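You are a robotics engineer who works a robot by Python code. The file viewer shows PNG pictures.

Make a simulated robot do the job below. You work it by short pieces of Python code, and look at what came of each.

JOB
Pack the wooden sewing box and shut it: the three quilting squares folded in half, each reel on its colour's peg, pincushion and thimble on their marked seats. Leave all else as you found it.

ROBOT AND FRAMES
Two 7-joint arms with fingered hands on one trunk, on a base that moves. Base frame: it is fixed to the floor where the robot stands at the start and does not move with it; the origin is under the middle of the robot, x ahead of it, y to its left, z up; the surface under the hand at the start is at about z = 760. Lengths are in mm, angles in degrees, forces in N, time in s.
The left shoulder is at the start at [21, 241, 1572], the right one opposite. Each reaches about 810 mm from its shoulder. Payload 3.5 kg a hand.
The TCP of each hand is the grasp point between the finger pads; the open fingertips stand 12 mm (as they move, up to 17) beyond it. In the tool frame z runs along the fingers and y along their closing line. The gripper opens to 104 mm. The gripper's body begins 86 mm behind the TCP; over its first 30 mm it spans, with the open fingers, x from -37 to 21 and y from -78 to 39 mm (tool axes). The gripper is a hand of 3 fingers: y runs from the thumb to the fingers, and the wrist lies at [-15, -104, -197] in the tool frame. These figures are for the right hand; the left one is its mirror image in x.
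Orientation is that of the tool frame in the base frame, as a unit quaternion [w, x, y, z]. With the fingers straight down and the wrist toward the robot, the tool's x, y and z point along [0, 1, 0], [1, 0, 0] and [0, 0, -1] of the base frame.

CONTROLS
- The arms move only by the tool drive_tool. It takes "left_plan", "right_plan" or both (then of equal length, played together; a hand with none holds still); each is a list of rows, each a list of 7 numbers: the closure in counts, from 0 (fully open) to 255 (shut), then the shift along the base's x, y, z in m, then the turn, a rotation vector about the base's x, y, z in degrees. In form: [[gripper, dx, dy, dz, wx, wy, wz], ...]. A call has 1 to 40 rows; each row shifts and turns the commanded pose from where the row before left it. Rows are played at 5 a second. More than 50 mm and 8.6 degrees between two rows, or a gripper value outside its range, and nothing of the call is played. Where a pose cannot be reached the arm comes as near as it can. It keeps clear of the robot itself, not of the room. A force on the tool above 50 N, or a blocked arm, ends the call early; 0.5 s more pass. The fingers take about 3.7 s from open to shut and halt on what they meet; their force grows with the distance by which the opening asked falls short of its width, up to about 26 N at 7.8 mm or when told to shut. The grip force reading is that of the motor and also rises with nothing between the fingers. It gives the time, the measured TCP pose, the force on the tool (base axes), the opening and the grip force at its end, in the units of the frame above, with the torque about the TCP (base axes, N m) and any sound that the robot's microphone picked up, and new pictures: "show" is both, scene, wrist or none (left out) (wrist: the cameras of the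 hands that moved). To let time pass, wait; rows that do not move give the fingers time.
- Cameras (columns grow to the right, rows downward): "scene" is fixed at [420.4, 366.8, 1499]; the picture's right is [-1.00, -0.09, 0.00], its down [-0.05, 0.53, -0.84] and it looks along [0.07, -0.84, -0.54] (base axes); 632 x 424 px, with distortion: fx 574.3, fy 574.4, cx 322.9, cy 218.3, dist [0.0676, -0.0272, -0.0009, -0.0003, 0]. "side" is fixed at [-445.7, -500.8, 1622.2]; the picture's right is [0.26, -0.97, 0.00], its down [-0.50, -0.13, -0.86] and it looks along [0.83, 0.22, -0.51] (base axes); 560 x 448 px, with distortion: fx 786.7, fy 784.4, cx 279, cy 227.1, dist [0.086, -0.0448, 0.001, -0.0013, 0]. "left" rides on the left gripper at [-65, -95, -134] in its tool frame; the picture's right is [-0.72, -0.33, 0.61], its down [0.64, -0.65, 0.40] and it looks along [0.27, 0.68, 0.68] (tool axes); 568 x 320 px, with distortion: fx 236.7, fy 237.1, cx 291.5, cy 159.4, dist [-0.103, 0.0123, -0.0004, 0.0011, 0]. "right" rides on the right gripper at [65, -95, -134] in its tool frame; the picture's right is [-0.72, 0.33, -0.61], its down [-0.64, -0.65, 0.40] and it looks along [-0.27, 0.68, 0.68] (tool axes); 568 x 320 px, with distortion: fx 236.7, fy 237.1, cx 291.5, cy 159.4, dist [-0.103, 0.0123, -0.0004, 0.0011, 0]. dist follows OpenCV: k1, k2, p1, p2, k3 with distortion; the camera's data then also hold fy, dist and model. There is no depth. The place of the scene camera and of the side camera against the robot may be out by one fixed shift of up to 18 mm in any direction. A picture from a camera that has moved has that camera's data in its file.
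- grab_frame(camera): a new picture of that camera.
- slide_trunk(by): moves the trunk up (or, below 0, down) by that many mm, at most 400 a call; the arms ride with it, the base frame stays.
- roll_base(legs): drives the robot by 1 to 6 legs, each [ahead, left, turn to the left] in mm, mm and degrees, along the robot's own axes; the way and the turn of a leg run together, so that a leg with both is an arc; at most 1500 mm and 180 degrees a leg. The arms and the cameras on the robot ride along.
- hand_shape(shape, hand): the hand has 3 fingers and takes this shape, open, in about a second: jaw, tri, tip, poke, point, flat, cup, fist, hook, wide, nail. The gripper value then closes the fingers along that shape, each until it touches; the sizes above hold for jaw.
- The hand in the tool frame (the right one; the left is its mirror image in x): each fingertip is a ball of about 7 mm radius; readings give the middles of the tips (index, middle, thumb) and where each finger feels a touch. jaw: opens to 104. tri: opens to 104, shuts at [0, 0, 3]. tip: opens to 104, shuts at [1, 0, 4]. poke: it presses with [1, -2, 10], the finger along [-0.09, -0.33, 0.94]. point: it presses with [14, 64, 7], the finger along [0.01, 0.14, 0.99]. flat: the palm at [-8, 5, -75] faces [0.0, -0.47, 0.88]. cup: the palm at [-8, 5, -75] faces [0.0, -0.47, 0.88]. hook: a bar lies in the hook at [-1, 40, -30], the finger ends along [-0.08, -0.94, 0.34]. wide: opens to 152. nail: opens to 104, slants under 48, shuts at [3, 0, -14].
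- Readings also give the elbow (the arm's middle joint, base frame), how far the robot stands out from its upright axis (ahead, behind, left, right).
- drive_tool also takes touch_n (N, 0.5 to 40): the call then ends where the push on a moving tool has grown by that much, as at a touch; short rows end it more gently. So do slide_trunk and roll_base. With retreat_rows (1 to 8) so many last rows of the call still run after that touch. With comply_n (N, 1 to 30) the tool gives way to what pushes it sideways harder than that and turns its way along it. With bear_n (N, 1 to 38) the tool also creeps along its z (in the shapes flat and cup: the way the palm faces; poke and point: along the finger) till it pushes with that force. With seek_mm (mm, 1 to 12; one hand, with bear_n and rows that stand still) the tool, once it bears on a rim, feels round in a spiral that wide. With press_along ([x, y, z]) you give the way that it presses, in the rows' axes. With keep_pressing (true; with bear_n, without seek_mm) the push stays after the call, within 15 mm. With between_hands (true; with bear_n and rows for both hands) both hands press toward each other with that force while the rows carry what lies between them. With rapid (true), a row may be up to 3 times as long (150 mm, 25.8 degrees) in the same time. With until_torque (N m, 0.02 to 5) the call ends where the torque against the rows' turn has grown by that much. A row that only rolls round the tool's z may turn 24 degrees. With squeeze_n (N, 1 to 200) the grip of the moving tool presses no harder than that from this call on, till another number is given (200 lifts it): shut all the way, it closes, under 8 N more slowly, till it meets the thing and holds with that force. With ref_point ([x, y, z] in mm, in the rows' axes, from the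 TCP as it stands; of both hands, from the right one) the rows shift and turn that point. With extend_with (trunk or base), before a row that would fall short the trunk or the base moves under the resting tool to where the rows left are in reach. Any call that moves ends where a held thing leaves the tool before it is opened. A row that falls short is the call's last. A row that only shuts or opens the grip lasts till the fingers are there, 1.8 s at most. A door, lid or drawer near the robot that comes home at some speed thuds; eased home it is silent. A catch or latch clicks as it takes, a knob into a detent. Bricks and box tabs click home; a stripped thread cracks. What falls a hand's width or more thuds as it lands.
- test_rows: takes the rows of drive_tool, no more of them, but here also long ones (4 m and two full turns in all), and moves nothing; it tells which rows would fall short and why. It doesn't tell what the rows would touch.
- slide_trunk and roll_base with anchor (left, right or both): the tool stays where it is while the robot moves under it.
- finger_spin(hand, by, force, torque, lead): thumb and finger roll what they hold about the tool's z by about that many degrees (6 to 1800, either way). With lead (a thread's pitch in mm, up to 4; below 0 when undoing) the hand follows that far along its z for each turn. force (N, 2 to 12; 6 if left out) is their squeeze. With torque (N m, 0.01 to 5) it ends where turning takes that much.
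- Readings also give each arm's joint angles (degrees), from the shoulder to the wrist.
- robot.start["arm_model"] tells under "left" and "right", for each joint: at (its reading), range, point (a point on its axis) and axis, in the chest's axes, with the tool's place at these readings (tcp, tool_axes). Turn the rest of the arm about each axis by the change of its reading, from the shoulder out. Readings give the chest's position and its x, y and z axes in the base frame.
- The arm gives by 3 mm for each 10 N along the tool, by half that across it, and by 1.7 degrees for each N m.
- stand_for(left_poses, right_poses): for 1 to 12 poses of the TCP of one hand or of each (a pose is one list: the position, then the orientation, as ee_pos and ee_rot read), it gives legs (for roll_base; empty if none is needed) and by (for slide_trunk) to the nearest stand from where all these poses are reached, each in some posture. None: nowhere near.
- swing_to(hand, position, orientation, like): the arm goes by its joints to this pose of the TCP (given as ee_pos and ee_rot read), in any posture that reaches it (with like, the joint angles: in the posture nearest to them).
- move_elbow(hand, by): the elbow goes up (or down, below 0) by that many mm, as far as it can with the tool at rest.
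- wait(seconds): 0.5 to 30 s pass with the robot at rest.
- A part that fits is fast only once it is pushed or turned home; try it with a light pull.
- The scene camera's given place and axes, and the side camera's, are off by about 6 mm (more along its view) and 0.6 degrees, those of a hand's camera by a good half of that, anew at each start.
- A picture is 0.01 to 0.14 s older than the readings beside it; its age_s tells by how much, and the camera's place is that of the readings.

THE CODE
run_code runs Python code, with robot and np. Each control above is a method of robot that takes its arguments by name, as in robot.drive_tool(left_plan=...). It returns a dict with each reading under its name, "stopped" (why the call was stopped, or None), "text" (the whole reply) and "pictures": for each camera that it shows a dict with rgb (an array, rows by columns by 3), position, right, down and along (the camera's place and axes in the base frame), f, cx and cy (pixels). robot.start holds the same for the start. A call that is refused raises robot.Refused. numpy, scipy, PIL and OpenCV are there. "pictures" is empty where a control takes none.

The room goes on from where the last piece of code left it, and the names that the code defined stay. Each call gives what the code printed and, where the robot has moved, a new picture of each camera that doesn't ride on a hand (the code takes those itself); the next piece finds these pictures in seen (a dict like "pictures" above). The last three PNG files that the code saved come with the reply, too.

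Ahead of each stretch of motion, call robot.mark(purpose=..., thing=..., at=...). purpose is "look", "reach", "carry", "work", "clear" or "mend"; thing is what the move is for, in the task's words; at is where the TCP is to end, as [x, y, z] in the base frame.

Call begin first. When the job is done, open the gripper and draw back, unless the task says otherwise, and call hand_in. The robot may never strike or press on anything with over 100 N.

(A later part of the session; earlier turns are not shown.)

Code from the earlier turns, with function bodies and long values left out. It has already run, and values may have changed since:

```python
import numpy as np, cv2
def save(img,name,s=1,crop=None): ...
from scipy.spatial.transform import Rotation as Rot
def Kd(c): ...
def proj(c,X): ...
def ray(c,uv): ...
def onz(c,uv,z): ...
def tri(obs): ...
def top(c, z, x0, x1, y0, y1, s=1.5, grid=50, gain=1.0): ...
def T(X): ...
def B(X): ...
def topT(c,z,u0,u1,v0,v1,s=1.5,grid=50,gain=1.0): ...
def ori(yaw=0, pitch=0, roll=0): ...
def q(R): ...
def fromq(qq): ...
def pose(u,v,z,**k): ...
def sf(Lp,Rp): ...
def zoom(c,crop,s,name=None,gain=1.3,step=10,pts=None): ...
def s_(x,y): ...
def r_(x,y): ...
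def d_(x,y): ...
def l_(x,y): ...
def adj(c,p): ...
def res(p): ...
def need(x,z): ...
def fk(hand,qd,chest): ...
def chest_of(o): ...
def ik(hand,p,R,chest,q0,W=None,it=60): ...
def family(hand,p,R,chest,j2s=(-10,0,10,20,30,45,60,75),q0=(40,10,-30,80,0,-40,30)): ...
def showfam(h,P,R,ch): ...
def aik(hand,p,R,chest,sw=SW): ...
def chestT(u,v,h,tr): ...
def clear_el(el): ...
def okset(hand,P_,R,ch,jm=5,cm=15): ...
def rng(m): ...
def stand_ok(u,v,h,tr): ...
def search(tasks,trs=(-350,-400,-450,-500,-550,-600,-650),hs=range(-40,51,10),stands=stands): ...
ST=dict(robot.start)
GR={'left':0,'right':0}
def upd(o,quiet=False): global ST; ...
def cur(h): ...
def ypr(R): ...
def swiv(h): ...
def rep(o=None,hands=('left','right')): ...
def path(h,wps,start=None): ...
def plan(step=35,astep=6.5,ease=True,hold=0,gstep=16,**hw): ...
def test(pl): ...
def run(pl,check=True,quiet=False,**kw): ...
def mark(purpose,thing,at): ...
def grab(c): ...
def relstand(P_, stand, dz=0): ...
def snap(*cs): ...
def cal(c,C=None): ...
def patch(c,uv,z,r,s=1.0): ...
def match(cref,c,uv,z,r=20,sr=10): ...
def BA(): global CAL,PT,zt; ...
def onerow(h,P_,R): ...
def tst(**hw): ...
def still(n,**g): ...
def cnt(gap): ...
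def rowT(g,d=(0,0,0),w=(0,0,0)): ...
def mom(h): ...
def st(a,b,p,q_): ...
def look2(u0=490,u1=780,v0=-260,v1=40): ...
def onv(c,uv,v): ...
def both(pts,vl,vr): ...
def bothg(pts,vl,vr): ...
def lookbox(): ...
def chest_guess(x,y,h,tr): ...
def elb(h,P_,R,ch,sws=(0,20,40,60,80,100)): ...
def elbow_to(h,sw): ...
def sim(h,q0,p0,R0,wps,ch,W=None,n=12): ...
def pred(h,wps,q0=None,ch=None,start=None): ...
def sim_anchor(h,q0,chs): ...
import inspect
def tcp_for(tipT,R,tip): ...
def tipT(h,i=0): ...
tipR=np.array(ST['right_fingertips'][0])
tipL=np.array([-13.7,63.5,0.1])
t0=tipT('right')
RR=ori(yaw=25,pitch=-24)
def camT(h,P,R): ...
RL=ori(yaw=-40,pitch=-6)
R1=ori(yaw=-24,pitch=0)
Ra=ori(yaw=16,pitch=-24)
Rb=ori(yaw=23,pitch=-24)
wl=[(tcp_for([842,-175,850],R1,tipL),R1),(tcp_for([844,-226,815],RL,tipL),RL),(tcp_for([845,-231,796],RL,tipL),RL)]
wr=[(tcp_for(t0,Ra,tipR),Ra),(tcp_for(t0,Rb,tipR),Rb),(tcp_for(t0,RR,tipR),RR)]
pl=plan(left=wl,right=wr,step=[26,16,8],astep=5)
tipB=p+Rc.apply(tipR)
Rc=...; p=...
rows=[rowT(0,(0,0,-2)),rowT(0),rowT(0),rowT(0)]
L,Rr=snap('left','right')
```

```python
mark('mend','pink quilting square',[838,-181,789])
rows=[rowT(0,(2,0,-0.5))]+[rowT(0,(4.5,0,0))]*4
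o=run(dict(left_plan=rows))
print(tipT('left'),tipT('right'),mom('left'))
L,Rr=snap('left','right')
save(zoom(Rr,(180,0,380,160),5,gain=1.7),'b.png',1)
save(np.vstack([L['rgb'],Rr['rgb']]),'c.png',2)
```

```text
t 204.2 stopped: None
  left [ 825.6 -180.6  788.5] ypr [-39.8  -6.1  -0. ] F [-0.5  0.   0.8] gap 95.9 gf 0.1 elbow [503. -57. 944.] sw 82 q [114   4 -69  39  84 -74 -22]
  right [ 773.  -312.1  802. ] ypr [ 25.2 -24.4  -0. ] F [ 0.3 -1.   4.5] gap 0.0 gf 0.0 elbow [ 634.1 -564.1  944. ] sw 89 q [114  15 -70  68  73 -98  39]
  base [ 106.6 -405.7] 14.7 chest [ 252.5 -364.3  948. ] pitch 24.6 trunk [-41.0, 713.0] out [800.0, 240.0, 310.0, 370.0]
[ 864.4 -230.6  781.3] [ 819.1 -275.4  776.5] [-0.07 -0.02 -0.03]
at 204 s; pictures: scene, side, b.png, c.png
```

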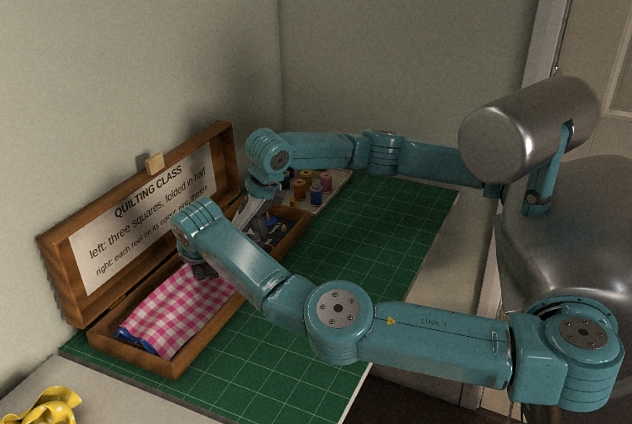

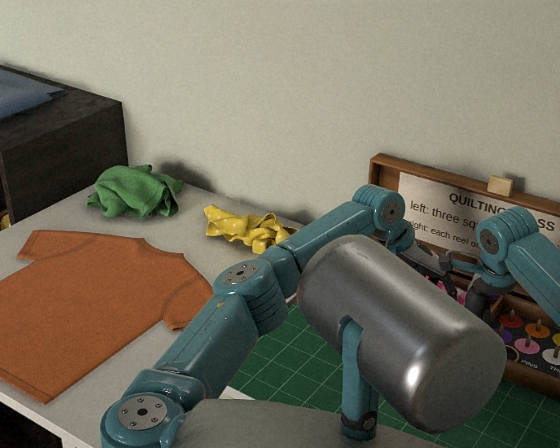

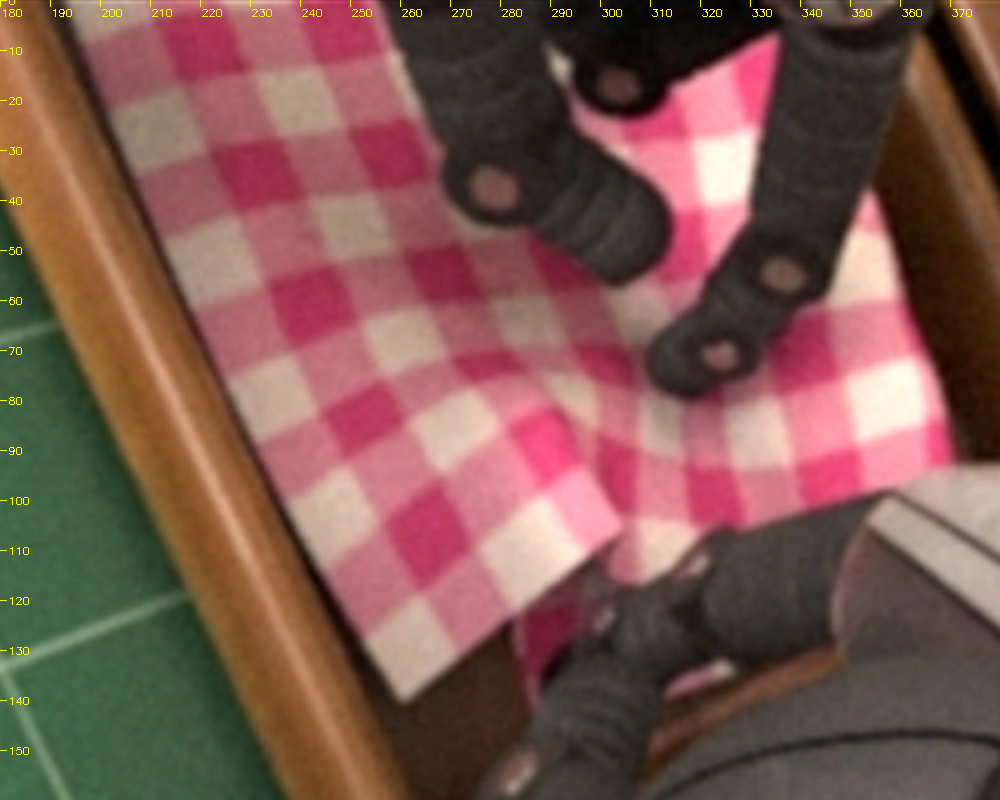

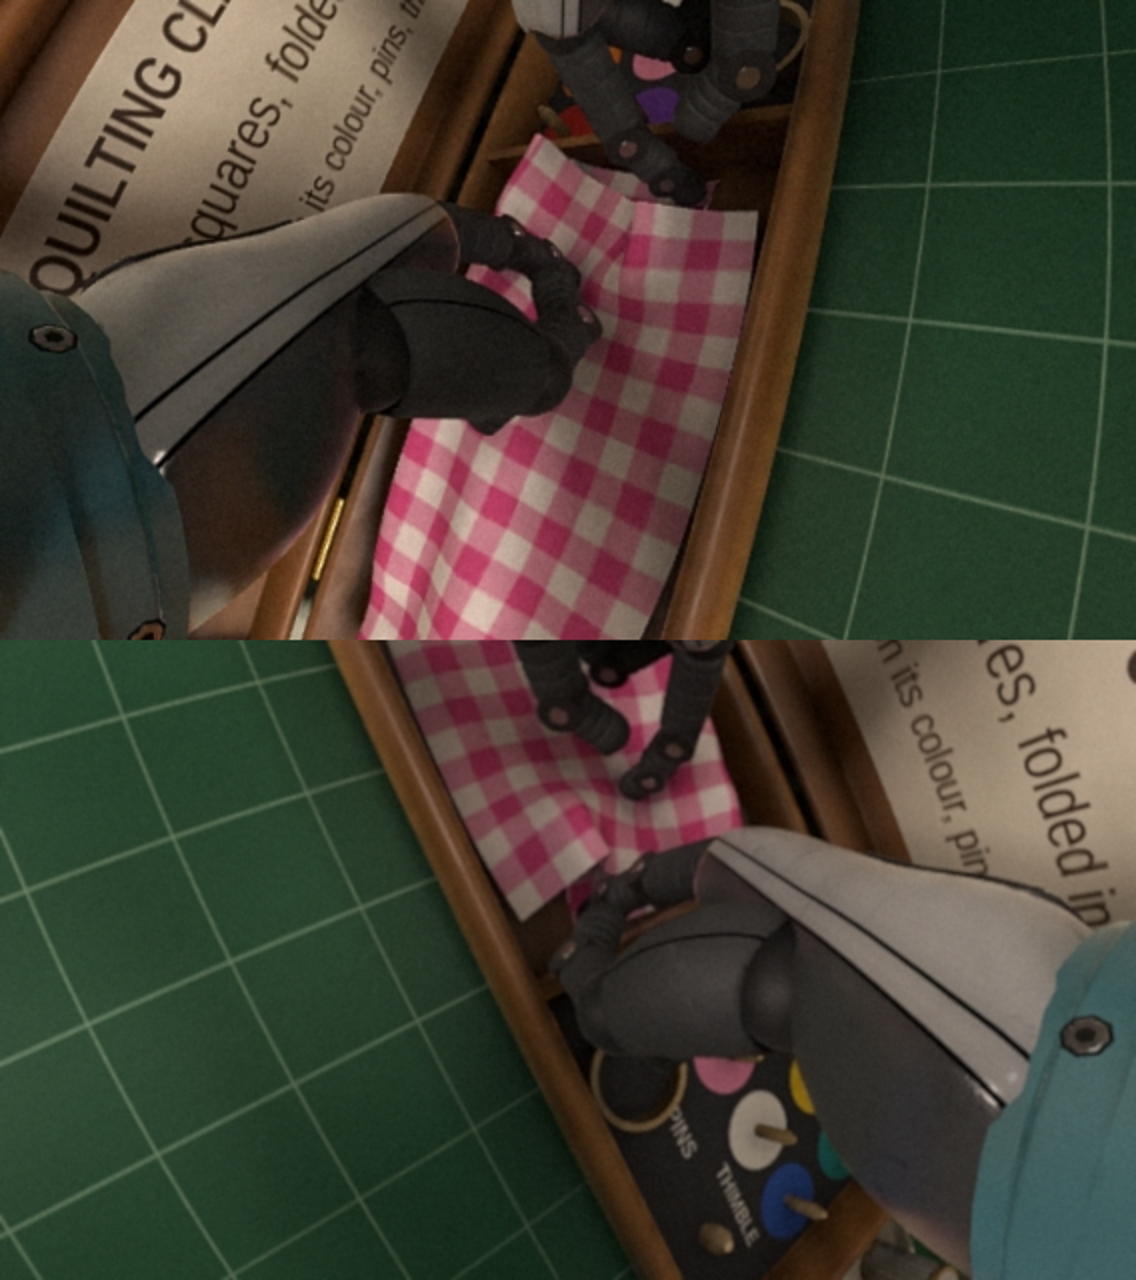

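```python
save(zoom(L,(230,50,400,200),6,gain=1.9),'a.png',1)
pairs={'top corner':((378.5,105.5),(261,140.5)),'under corner':((358.5,90),(288,143)),'peak end':((269.5,67.5),(372,96)),'wave edge':((316.5,101),(304,104))}
for k,(a,b) in pairs.items():
    X,e=tri([(cal(L),a),(cal(Rr),b)]); print(k,T(X).round(1),np.round(e,1).tolist())
```

```text
Traceback (most recent call last):
  File "code101", line 4, in <module>
    X,e=tri([(cal(L),a),(cal(Rr),b)]); print(k,T(X).round(1),np.round(e,1).tolist())
              ~~~^^^
  File "code15", line 8, in cal
    R=Rc(c).T; return adj(c,np.r_[R@p[:3],R@p[3:]])
      ~~^^^
TypeError: 'scipy.spatial.transform._rotation.Rotation' object is not callable
at 204 s; pictures: a.png
```

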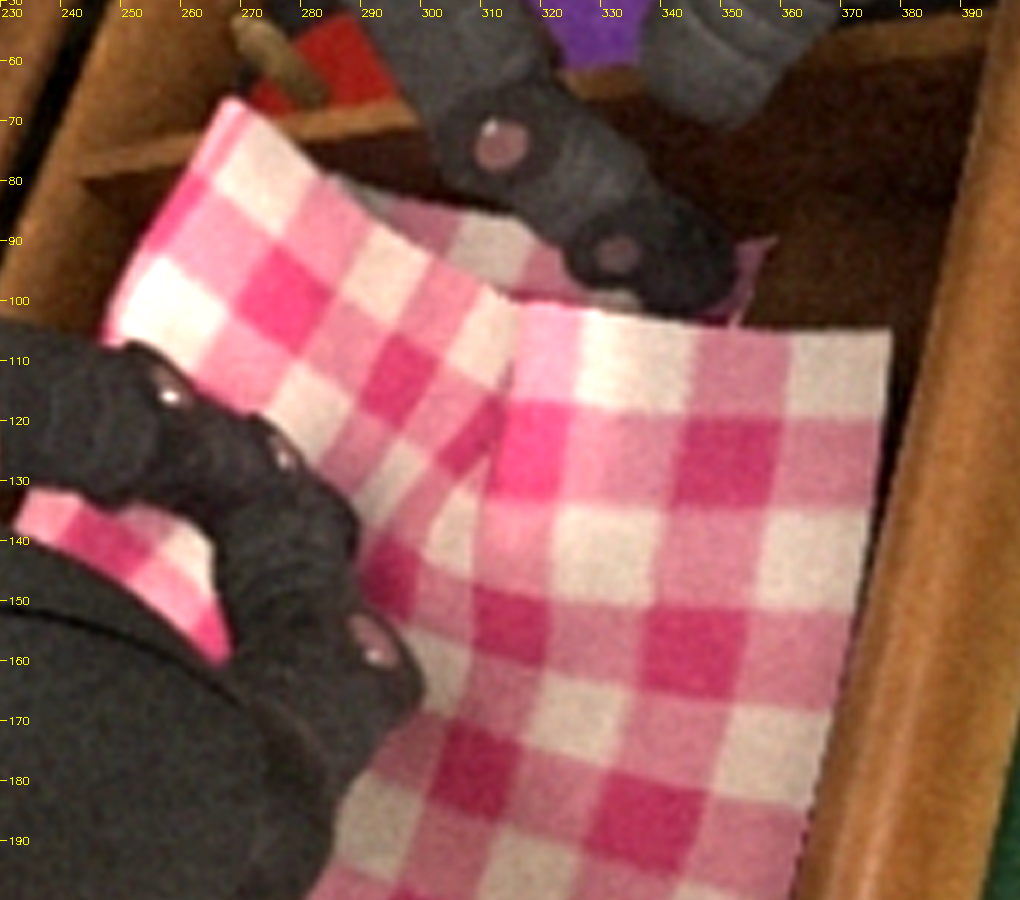

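```python
import linecache,re
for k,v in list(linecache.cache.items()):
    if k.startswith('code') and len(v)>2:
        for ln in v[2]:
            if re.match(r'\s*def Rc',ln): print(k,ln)
def Rc(c): return np.array([c['right'],c['down'],c['along']],float)
for k,(a,b) in pairs.items():
    X,e=tri([(cal(L),a),(cal(Rr),b)]); print(k,T(X).round(1),np.round(e,1).tolist())
# names of my helper functions, to avoid clobbering them
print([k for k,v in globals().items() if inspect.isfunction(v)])
```

```text
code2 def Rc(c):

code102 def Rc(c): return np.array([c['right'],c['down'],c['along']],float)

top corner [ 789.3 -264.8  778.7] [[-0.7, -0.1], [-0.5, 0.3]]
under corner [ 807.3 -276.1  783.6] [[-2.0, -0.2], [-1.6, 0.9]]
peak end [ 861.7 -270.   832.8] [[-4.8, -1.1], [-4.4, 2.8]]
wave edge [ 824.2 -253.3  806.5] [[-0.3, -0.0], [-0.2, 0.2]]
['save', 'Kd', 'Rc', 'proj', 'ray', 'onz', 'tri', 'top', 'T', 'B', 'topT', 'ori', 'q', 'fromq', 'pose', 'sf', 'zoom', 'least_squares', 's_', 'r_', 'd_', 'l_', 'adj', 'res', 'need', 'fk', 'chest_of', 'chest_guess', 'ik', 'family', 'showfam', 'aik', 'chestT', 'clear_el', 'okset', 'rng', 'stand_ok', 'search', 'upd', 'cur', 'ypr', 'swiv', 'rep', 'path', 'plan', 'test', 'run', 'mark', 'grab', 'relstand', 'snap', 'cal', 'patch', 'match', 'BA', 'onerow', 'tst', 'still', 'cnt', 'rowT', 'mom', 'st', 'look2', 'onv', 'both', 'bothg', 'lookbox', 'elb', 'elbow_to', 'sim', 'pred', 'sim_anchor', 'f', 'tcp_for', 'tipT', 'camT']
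at 204 s; pictures: none, as the robot has not moved
```

```python
def Rc(c):
    R=np.array([c['right'],c['down'],c['along']],float)
    u,s,vt=np.linalg.svd(R); return u@vt
rows=[rowT(0,(2,0,0))]+[rowT(0,(4.5,-1,0.5))]*4
o=run(dict(left_plan=rows))
print(tipT('left'),tipT('right'),mom('left'))
L,Rr=snap('left','right')
save(zoom(Rr,(200,0,400,160),5,gain=1.7),'b.png',1)
save(zoom(L,(230,40,420,200),5,gain=1.9),'a.png',1)
save(np.vstack([L['rgb'],Rr['rgb']]),'c.png',2)
```

```text
t 205.6 stopped: None
  left [ 842.7 -183.8  789.9] ypr [-39.8  -6.    0.1] F [-0.2 -0.2  0.8] gap 95.9 gf 0.0 elbow [ 510.1 -119.4  968. ] sw None q [118  -8 -66  13  86 -73 -36]
  right [ 773.1 -311.9  802.4] ypr [ 25.2 -24.3  -0. ] F [ 0.7 -0.6  4.7] gap 0.0 gf 0.0 elbow [ 634.1 -564.1  945. ] sw 89 q [114  15 -70  68  73 -98  39]
  base [ 106.6 -405.7] 14.7 chest [ 252.5 -364.3  948. ] pitch 24.6 trunk [-41.0, 713.0] out [810.0, 240.0, 300.0, 370.0]
[ 881.7 -235.   783.3] [ 818.1 -275.7  775.8] [-0.01  0.06 -0.06]
at 206 s; pictures: scene, side, b.png, a.png, c.png
```

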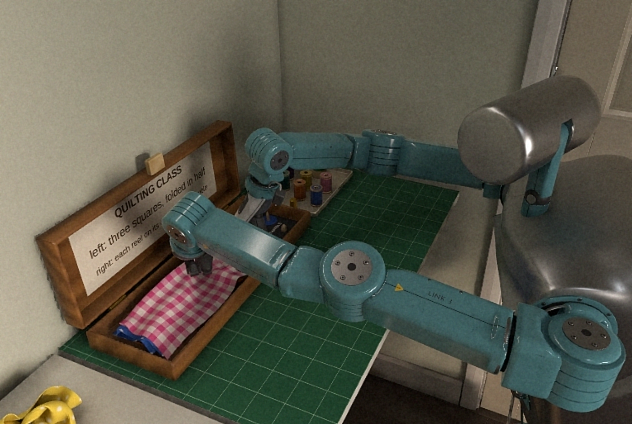

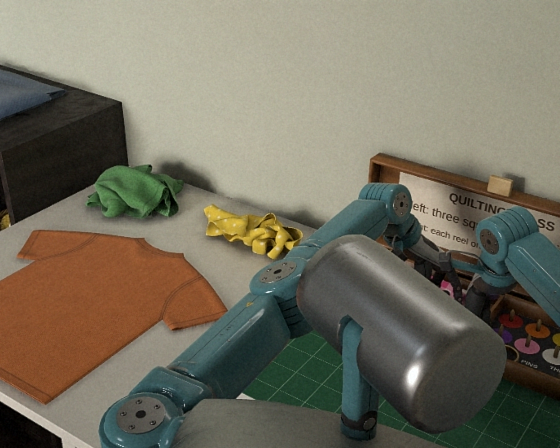

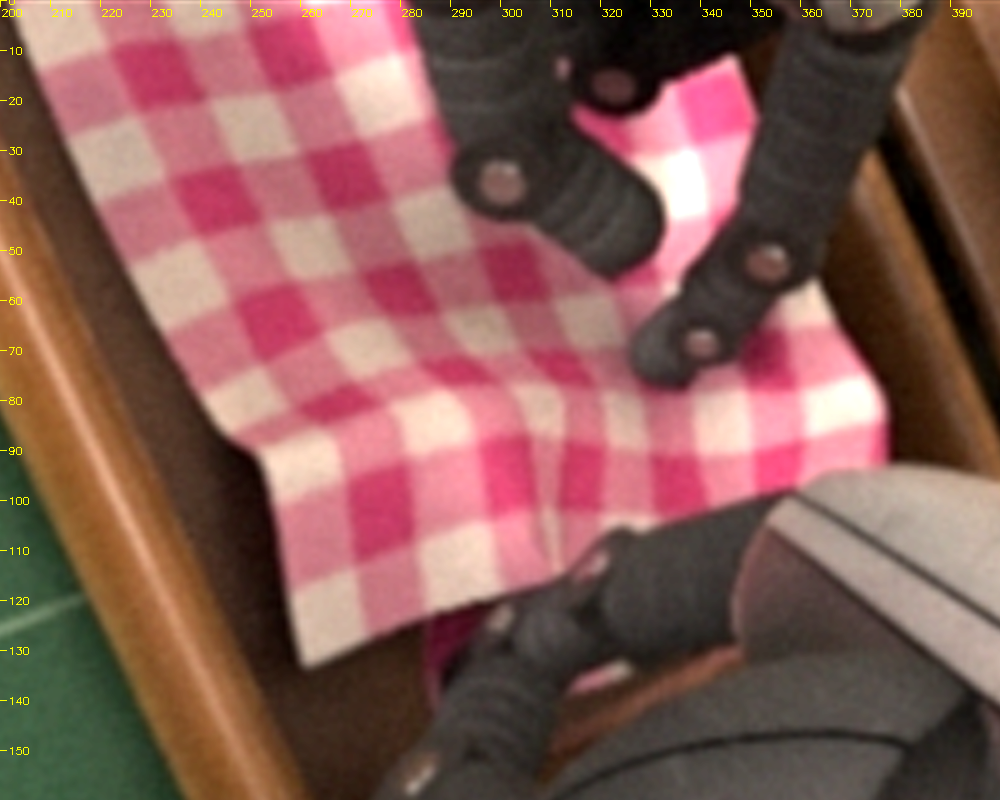

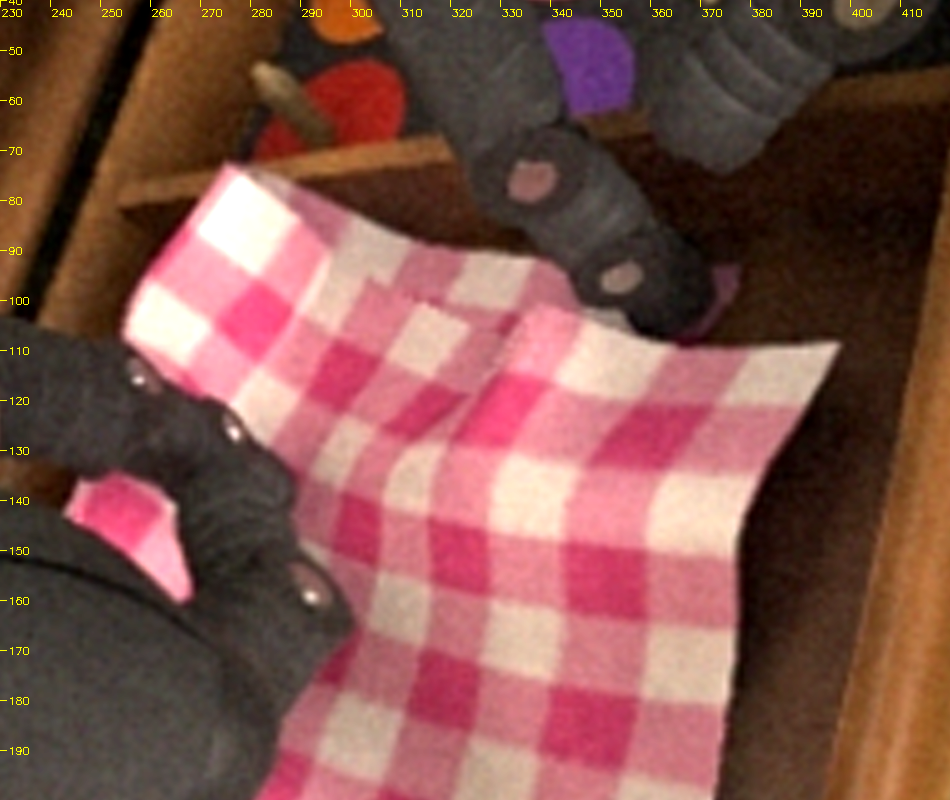

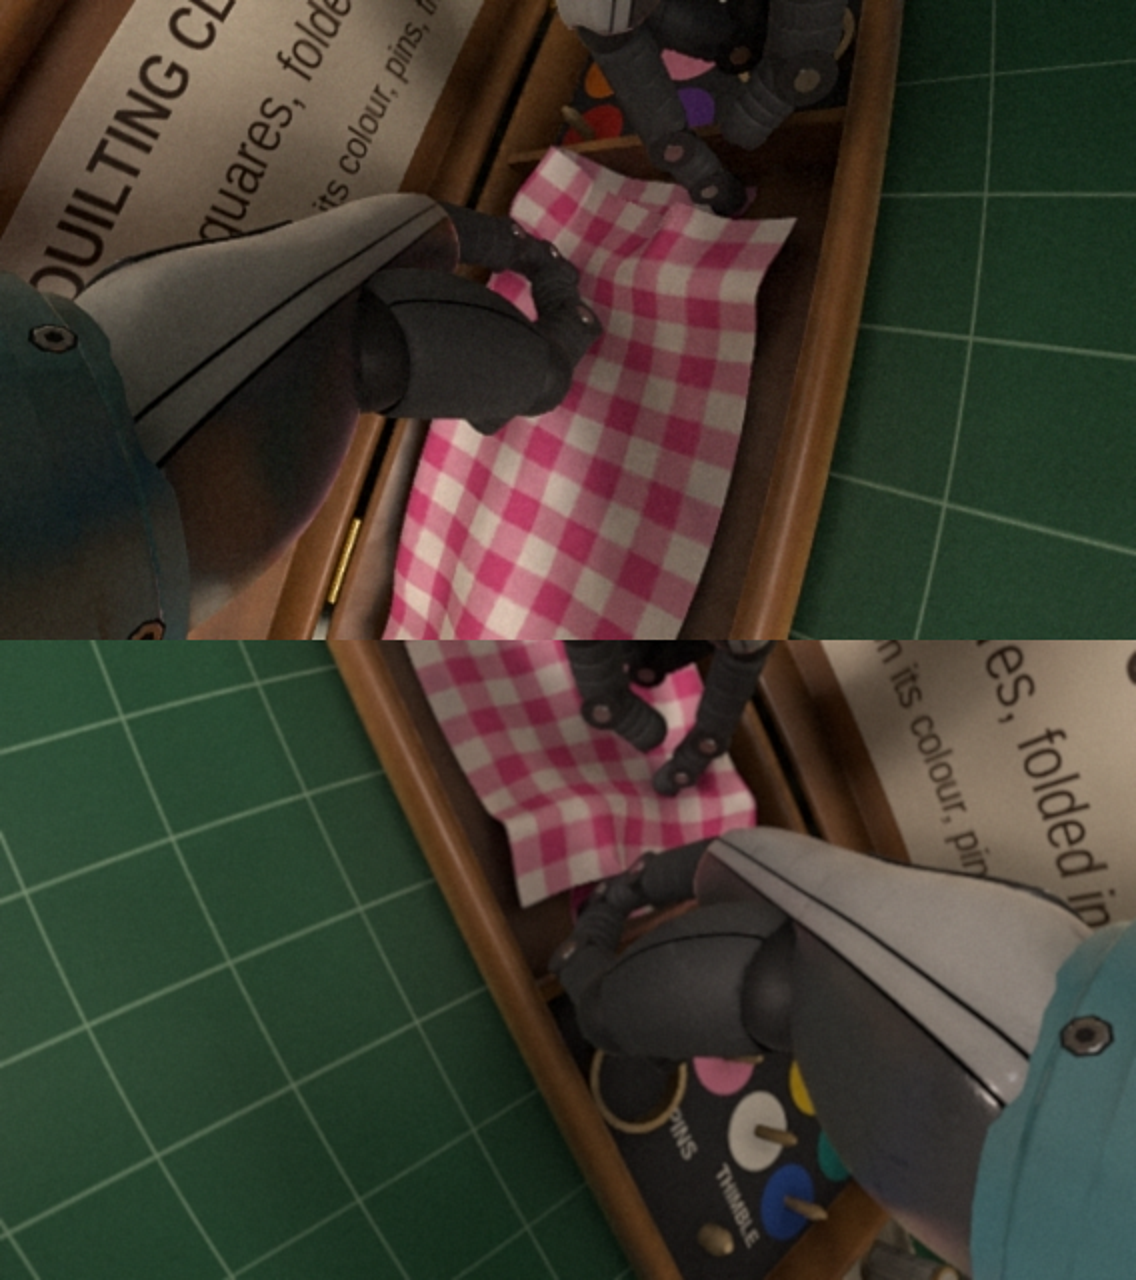

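```python
pairs={'top corner':((398,108.5),(260.5,133)),'under corner':((378,93),(288,143)),'hem kink':((379,144),(252,91)),'b11 c3':((262,104),(369,80)),'b9 c3':((284,122),(345,84)),'b3 c3':((336,139),(287,86)),'b3 edge':((353,113),(293,112)),'b1 c5':((368,171),(250,80)),'b3 c5':((334,168),(274,69))}
for k,(a,b) in pairs.items():
    X,e=tri([(cal(L),a),(cal(Rr),b)]); print(k,T(X).round(1),np.round(e,1).tolist())
sc=snap('scene'); save(zoom(sc,(100,240,270,380),6,gain=1.2),'a.png',1)
save(topT(cal(L),785,750,960,-330,20,3,gain=1.5),'c.png',1)
```

```text
top corner [ 788.2 -259.5  789.9] [[-0.1, -0.0], [-0.0, 0.0]]
under corner [ 807.9 -275.8  784.3] [[-1.3, -0.3], [-1.1, 0.4]]
hem kink [ 791.4 -229.5  801. ] [[-0.6, -0.2], [-0.4, 0.2]]
b11 c3 [ 898.3 -254.9  809.1] [[-0.5, -0.1], [-0.5, 0.3]]
b9 c3 [ 887.4 -248.   788.5] [[-1.7, -0.5], [-1.5, 0.8]]
b3 c3 [ 825.  -233.   794.2] [[-0.1, -0.0], [-0.1, 0.0]]
b3 edge [ 819.1 -254.4  793.3] [[-1.7, -0.5], [-1.4, 0.6]]
b1 c5 [ 801.  -216.2  784. ] [[-0.8, -0.3], [-0.7, 0.2]]
b3 c5 [ 825.1 -214.   785.9] [[-0.3, -0.1], [-0.2, 0.1]]
at 206 s; pictures: a.png, c.png
```

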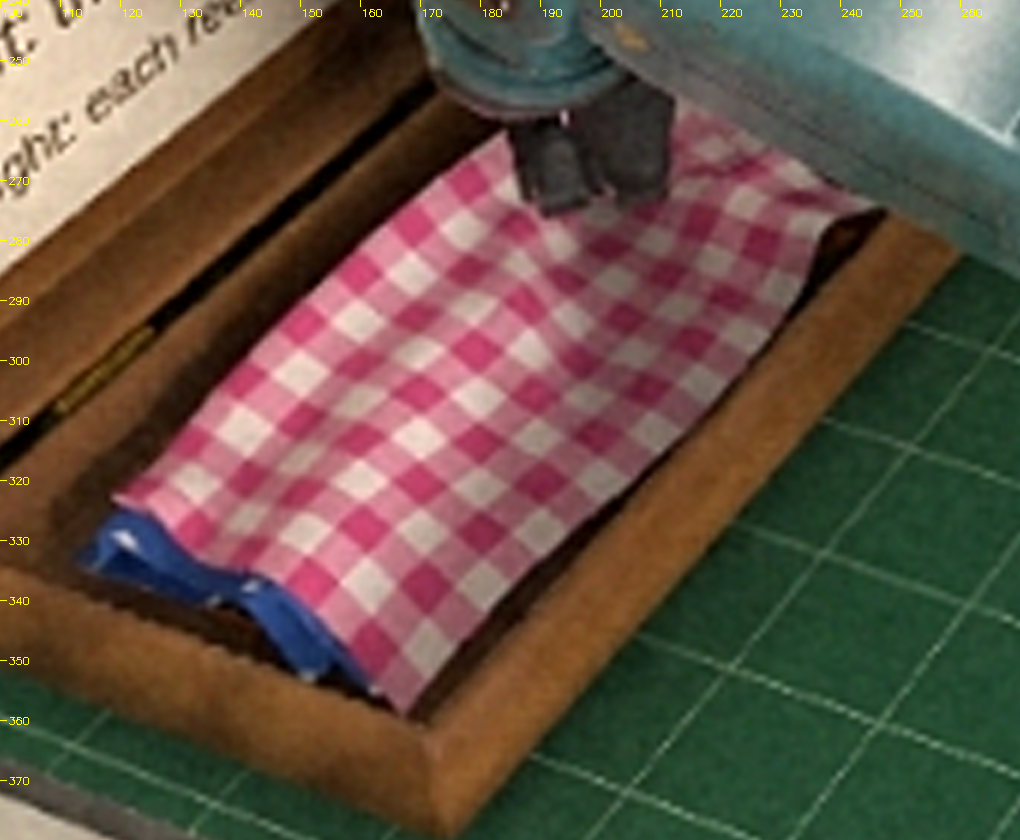

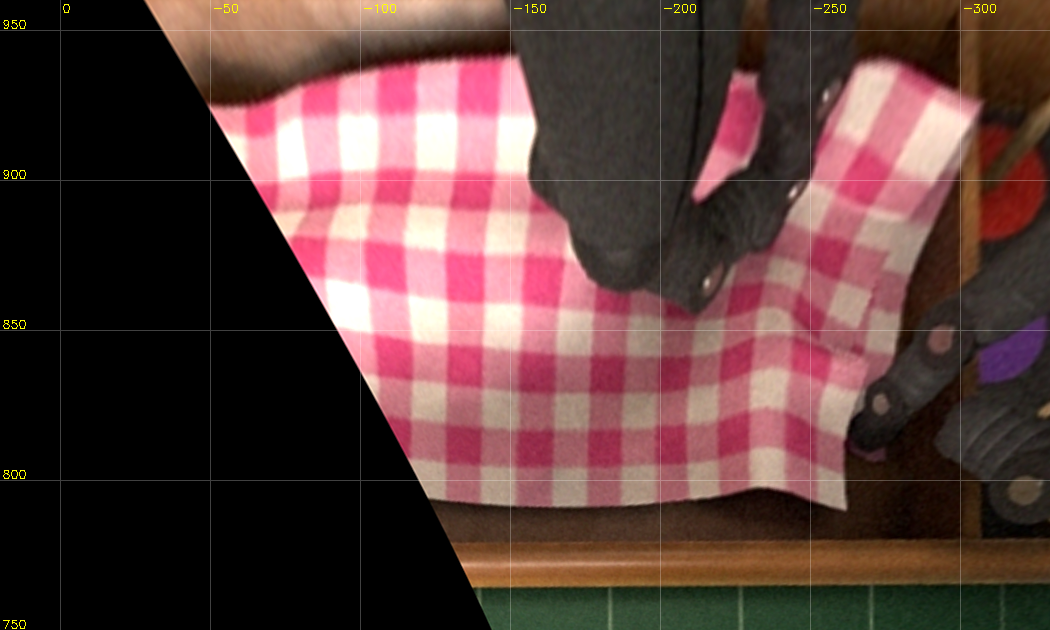

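```python
mark('mend','pink quilting square',[752,-310,802])
rows=[rowT(0,(-2,0,0))]+[rowT(0,(-4.75,0.5,0))]*4
o=run(dict(right_plan=rows),bear_n=4.5,press_along=[0,0,-1])
print(tipT('left'),tipT('right'))
L,Rr=snap('left','right')
save(zoom(Rr,(200,0,400,160),5,gain=1.7),'b.png',1)
save(zoom(L,(230,40,420,200),5,gain=1.9),'a.png',1)
```

```text
t 207.3 stopped: None
  left [ 842.9 -183.7  789.8] ypr [-39.8  -6.1   0.2] F [-0.2  0.2  0.2] gap 0.0 gf 0.1 elbow [ 510.1 -119.4  968. ] sw None q [118  -8 -66  13  86 -73 -36]
  right [ 753.  -310.   801.5] ypr [ 25.  -24.1  -0.1] F [ 2.5 -0.1  4.4] gap 95.9 gf 0.0 elbow [ 635.  -572.2  940. ] sw 90 q [113  16 -70  74  73 -99  44]
  base [ 106.6 -405.7] 14.7 chest [ 252.6 -364.4  948. ] pitch 24.6 trunk [-41.0, 713.0] out [810.0, 240.0, 300.0, 370.0]
[ 880.5 -234.1  783.7] [ 799.9 -274.2  776.2]
at 207 s; pictures: scene, side, b.png, a.png
```

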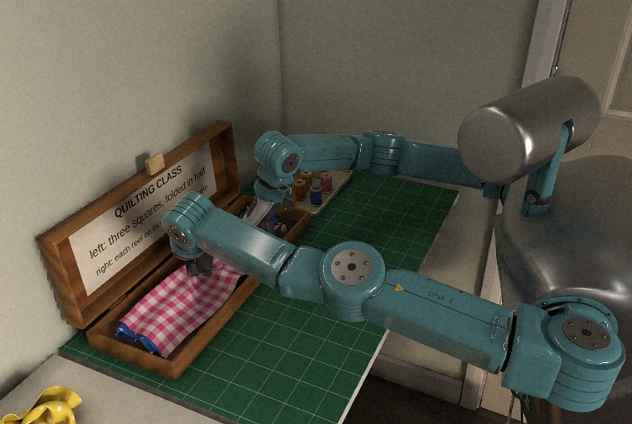

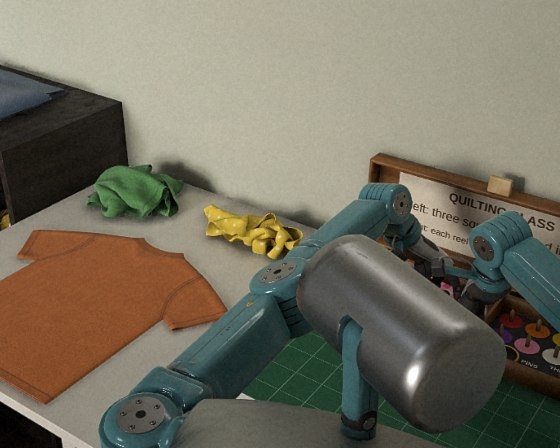

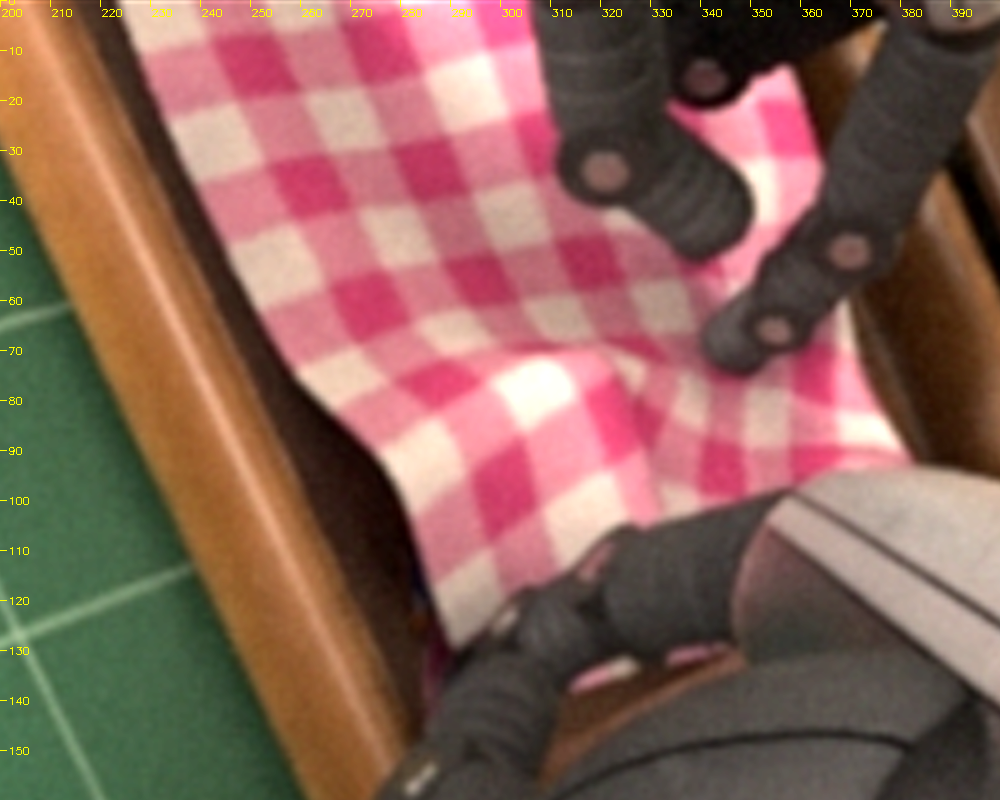

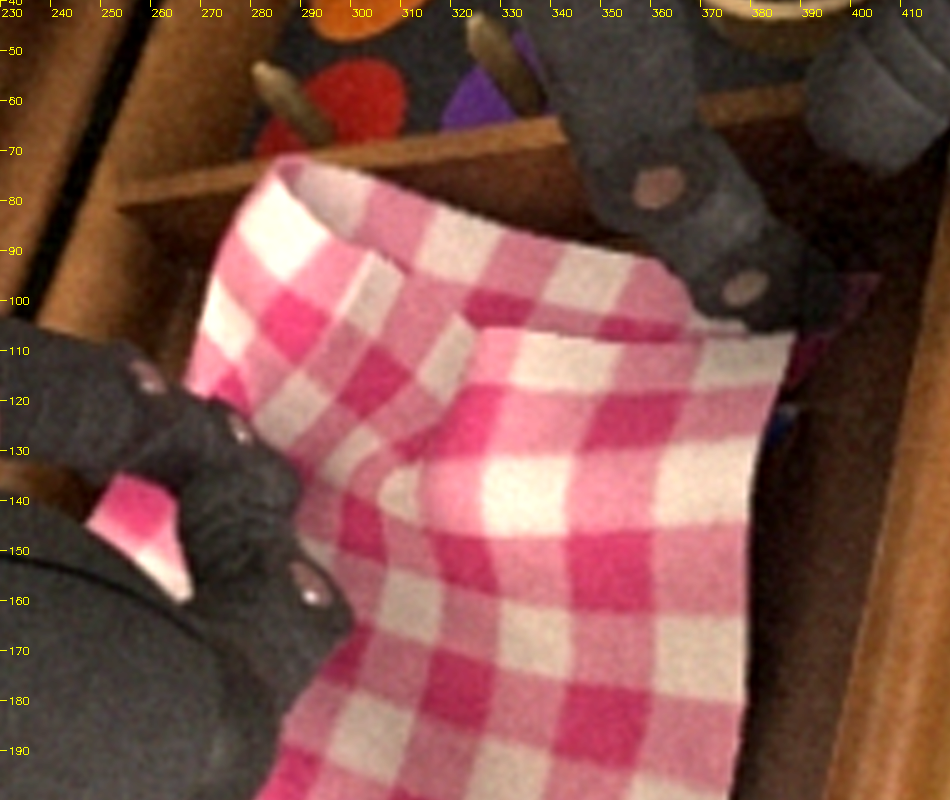

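```python
mark('clear','pink quilting square',[825,-172,835])
RL2=ori(yaw=-40,pitch=-2)
o=run(plan(left=[(tcp_for([878,-233,805],RL,tipL),RL),(tcp_for([868,-222,838],RL2,tipL),RL2)],step=[8,12]))
L,Rr,sc=snap('left','right','scene')
save(zoom(Rr,(200,0,400,160),5,gain=1.7),'b.png',1)
save(zoom(L,(250,60,440,220),5,gain=1.9),'a.png',1)
save(np.vstack([L['rgb'],Rr['rgb']]),'c.png',2)
```

```text
t 209.1 stopped: None
  left [ 828.6 -171.1  840.9] ypr [-40.2  -1.9   0. ] F [ 0.4 -0.4  0.4] gap 95.9 gf 0.0 elbow [497.8 -43.  972.1] sw 85 q [119   6 -72  40  92 -73 -23]
  right [ 752.8 -310.   801.9] ypr [ 25.1 -24.1   0.1] F [ 1.4 -0.9  5.5] gap 0.0 gf 0.0 elbow [ 635.  -572.2  939. ] sw 90 q [113  16 -70  74  73 -99  44]
  base [ 106.6 -405.7] 14.7 chest [ 252.9 -364.3  947.4] pitch 24.6 trunk [-41.0, 713.0] out [800.0, 240.0, 320.0, 370.0]
at 209 s; pictures: scene, side, b.png, a.png, c.png
```

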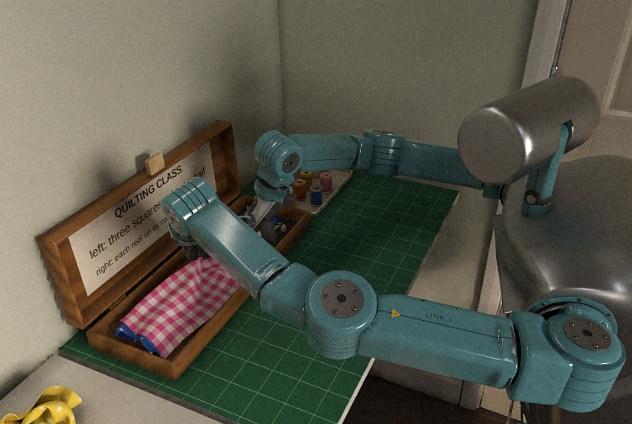

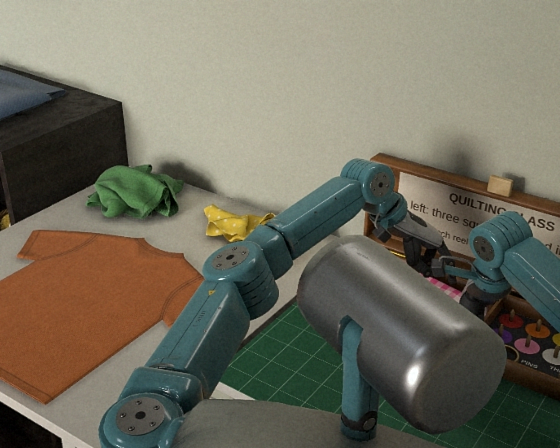

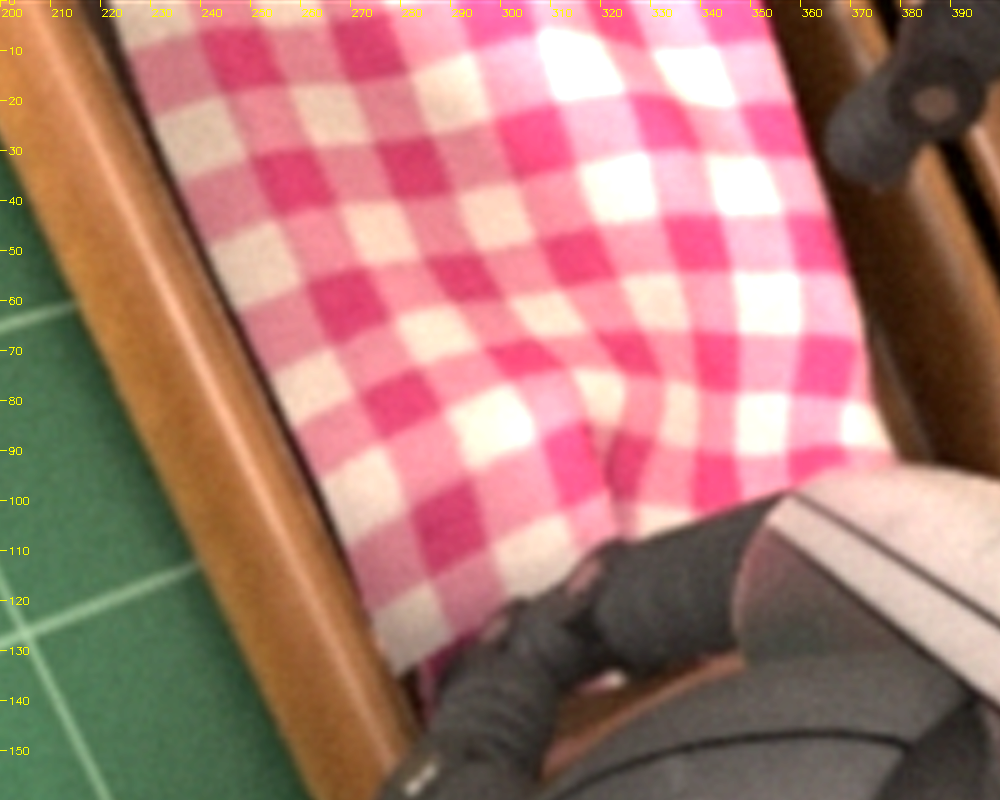

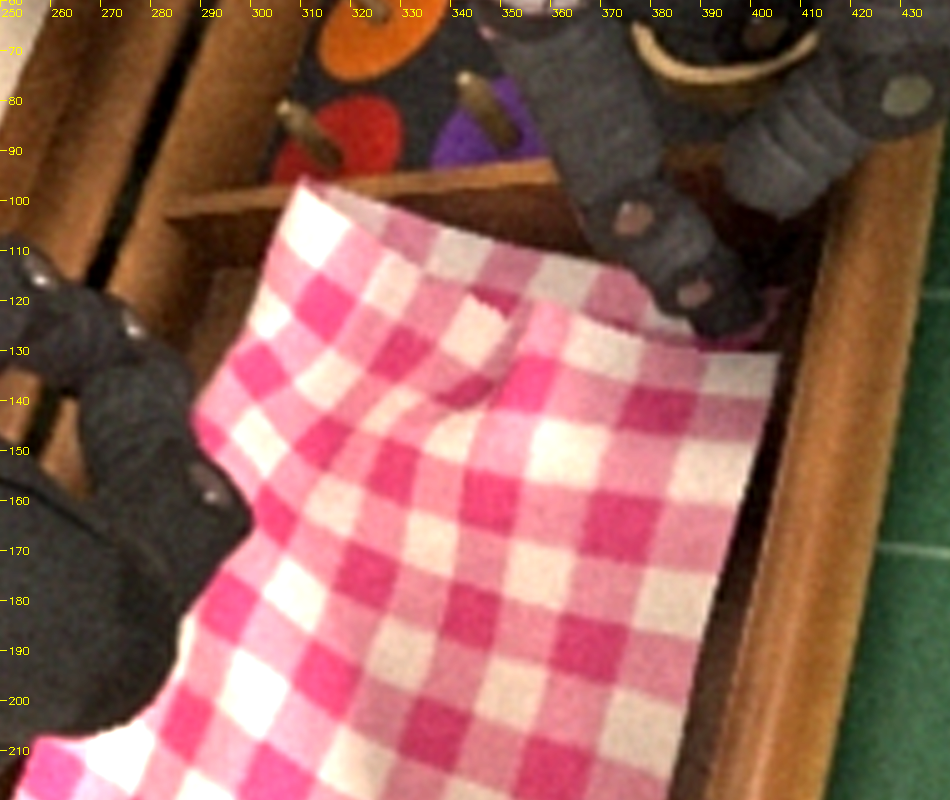

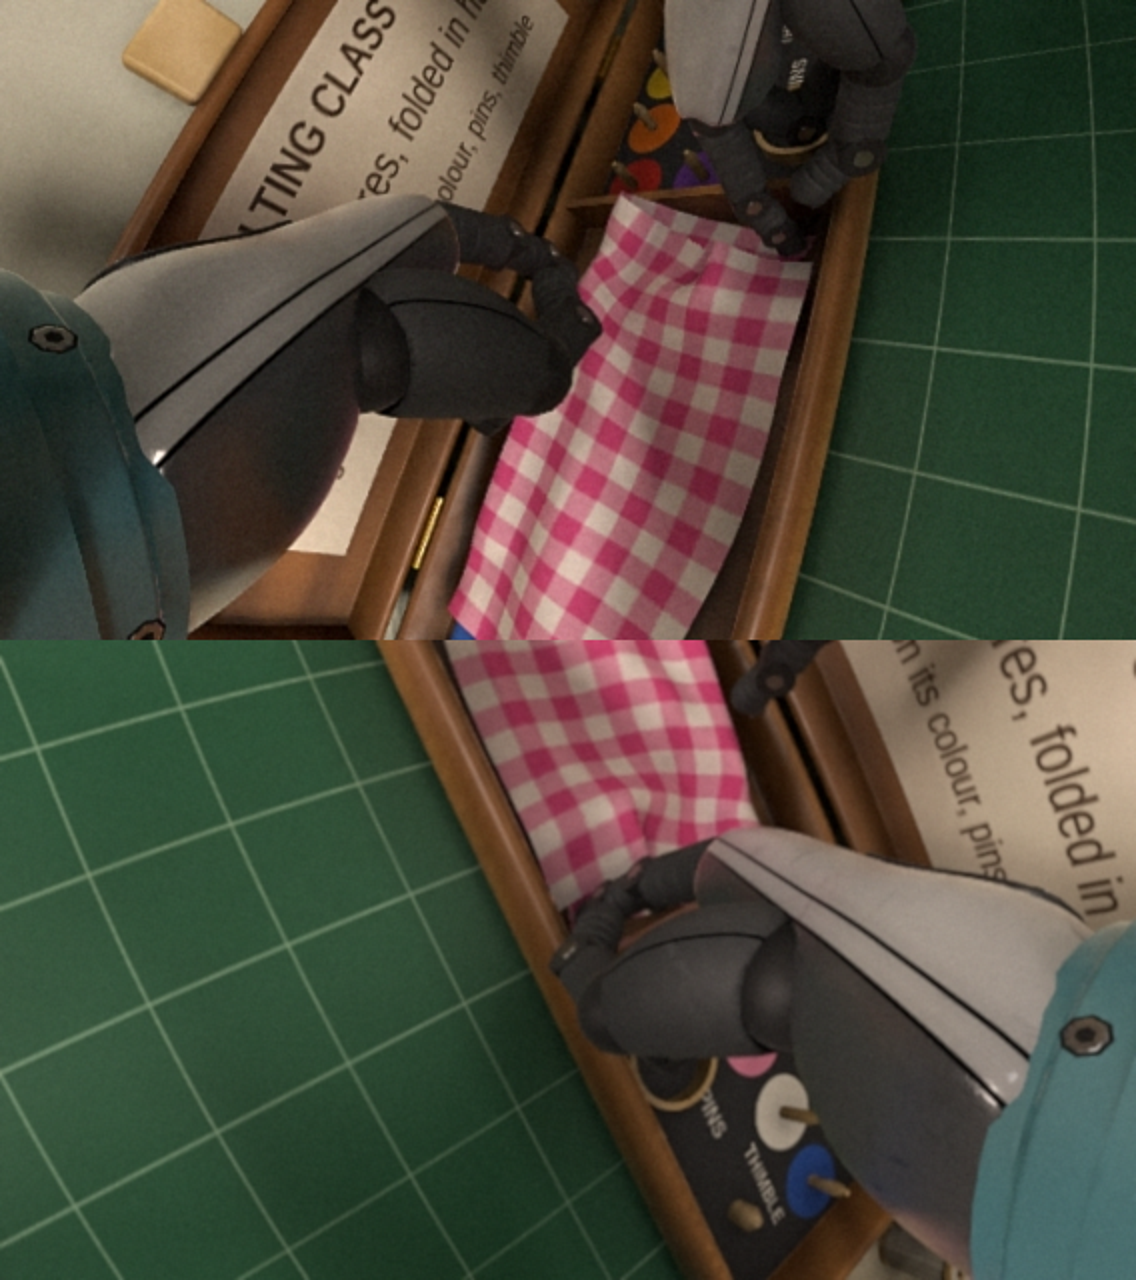

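```python
mark('clear','pink quilting square',[740,-312,860])
p,Rq=cur('right'); P=T(p)
o=run(plan(right=[(P+[1,-0.5,16],Rq),(P+[-8,-3,58],ori(yaw=22,pitch=-16))],step=[8,16]))
L,Rr,sc=snap('left','right','scene')
save(np.vstack([L['rgb'],Rr['rgb']]),'c.png',2)
save(np.hstack([topT(cal(p),790,750,960,-330,20,2,gain=1.3) for p in (L,Rr)]),'b.png',1)
save(zoom(L,(250,60,440,220),5,gain=1.9),'a.png',1)
```

```text
t 210.8 stopped: None
  left [ 828.6 -171.1  840.6] ypr [-40.2  -2.    0.1] F [0.3 0.2 0.8] gap 95.9 gf 0.0 elbow [497.8 -43.  972.1] sw 85 q [119   6 -72  40  92 -73 -23]
  right [ 744.4 -313.5  857.6] ypr [ 22.1 -16.3   0. ] F [ 0.6 -0.4 -0.1] gap 95.9 gf 0.1 elbow [ 634.5 -588.4  962. ] sw 94 q [ 117   19  -66   84   72 -102   52]
  base [ 106.6 -405.7] 14.7 chest [ 253.1 -364.3  947.4] pitch 24.6 trunk [-42.0, 713.0] out [800.0, 240.0, 320.0, 390.0]
at 211 s; pictures: scene, side, c.png, b.png, a.png
```

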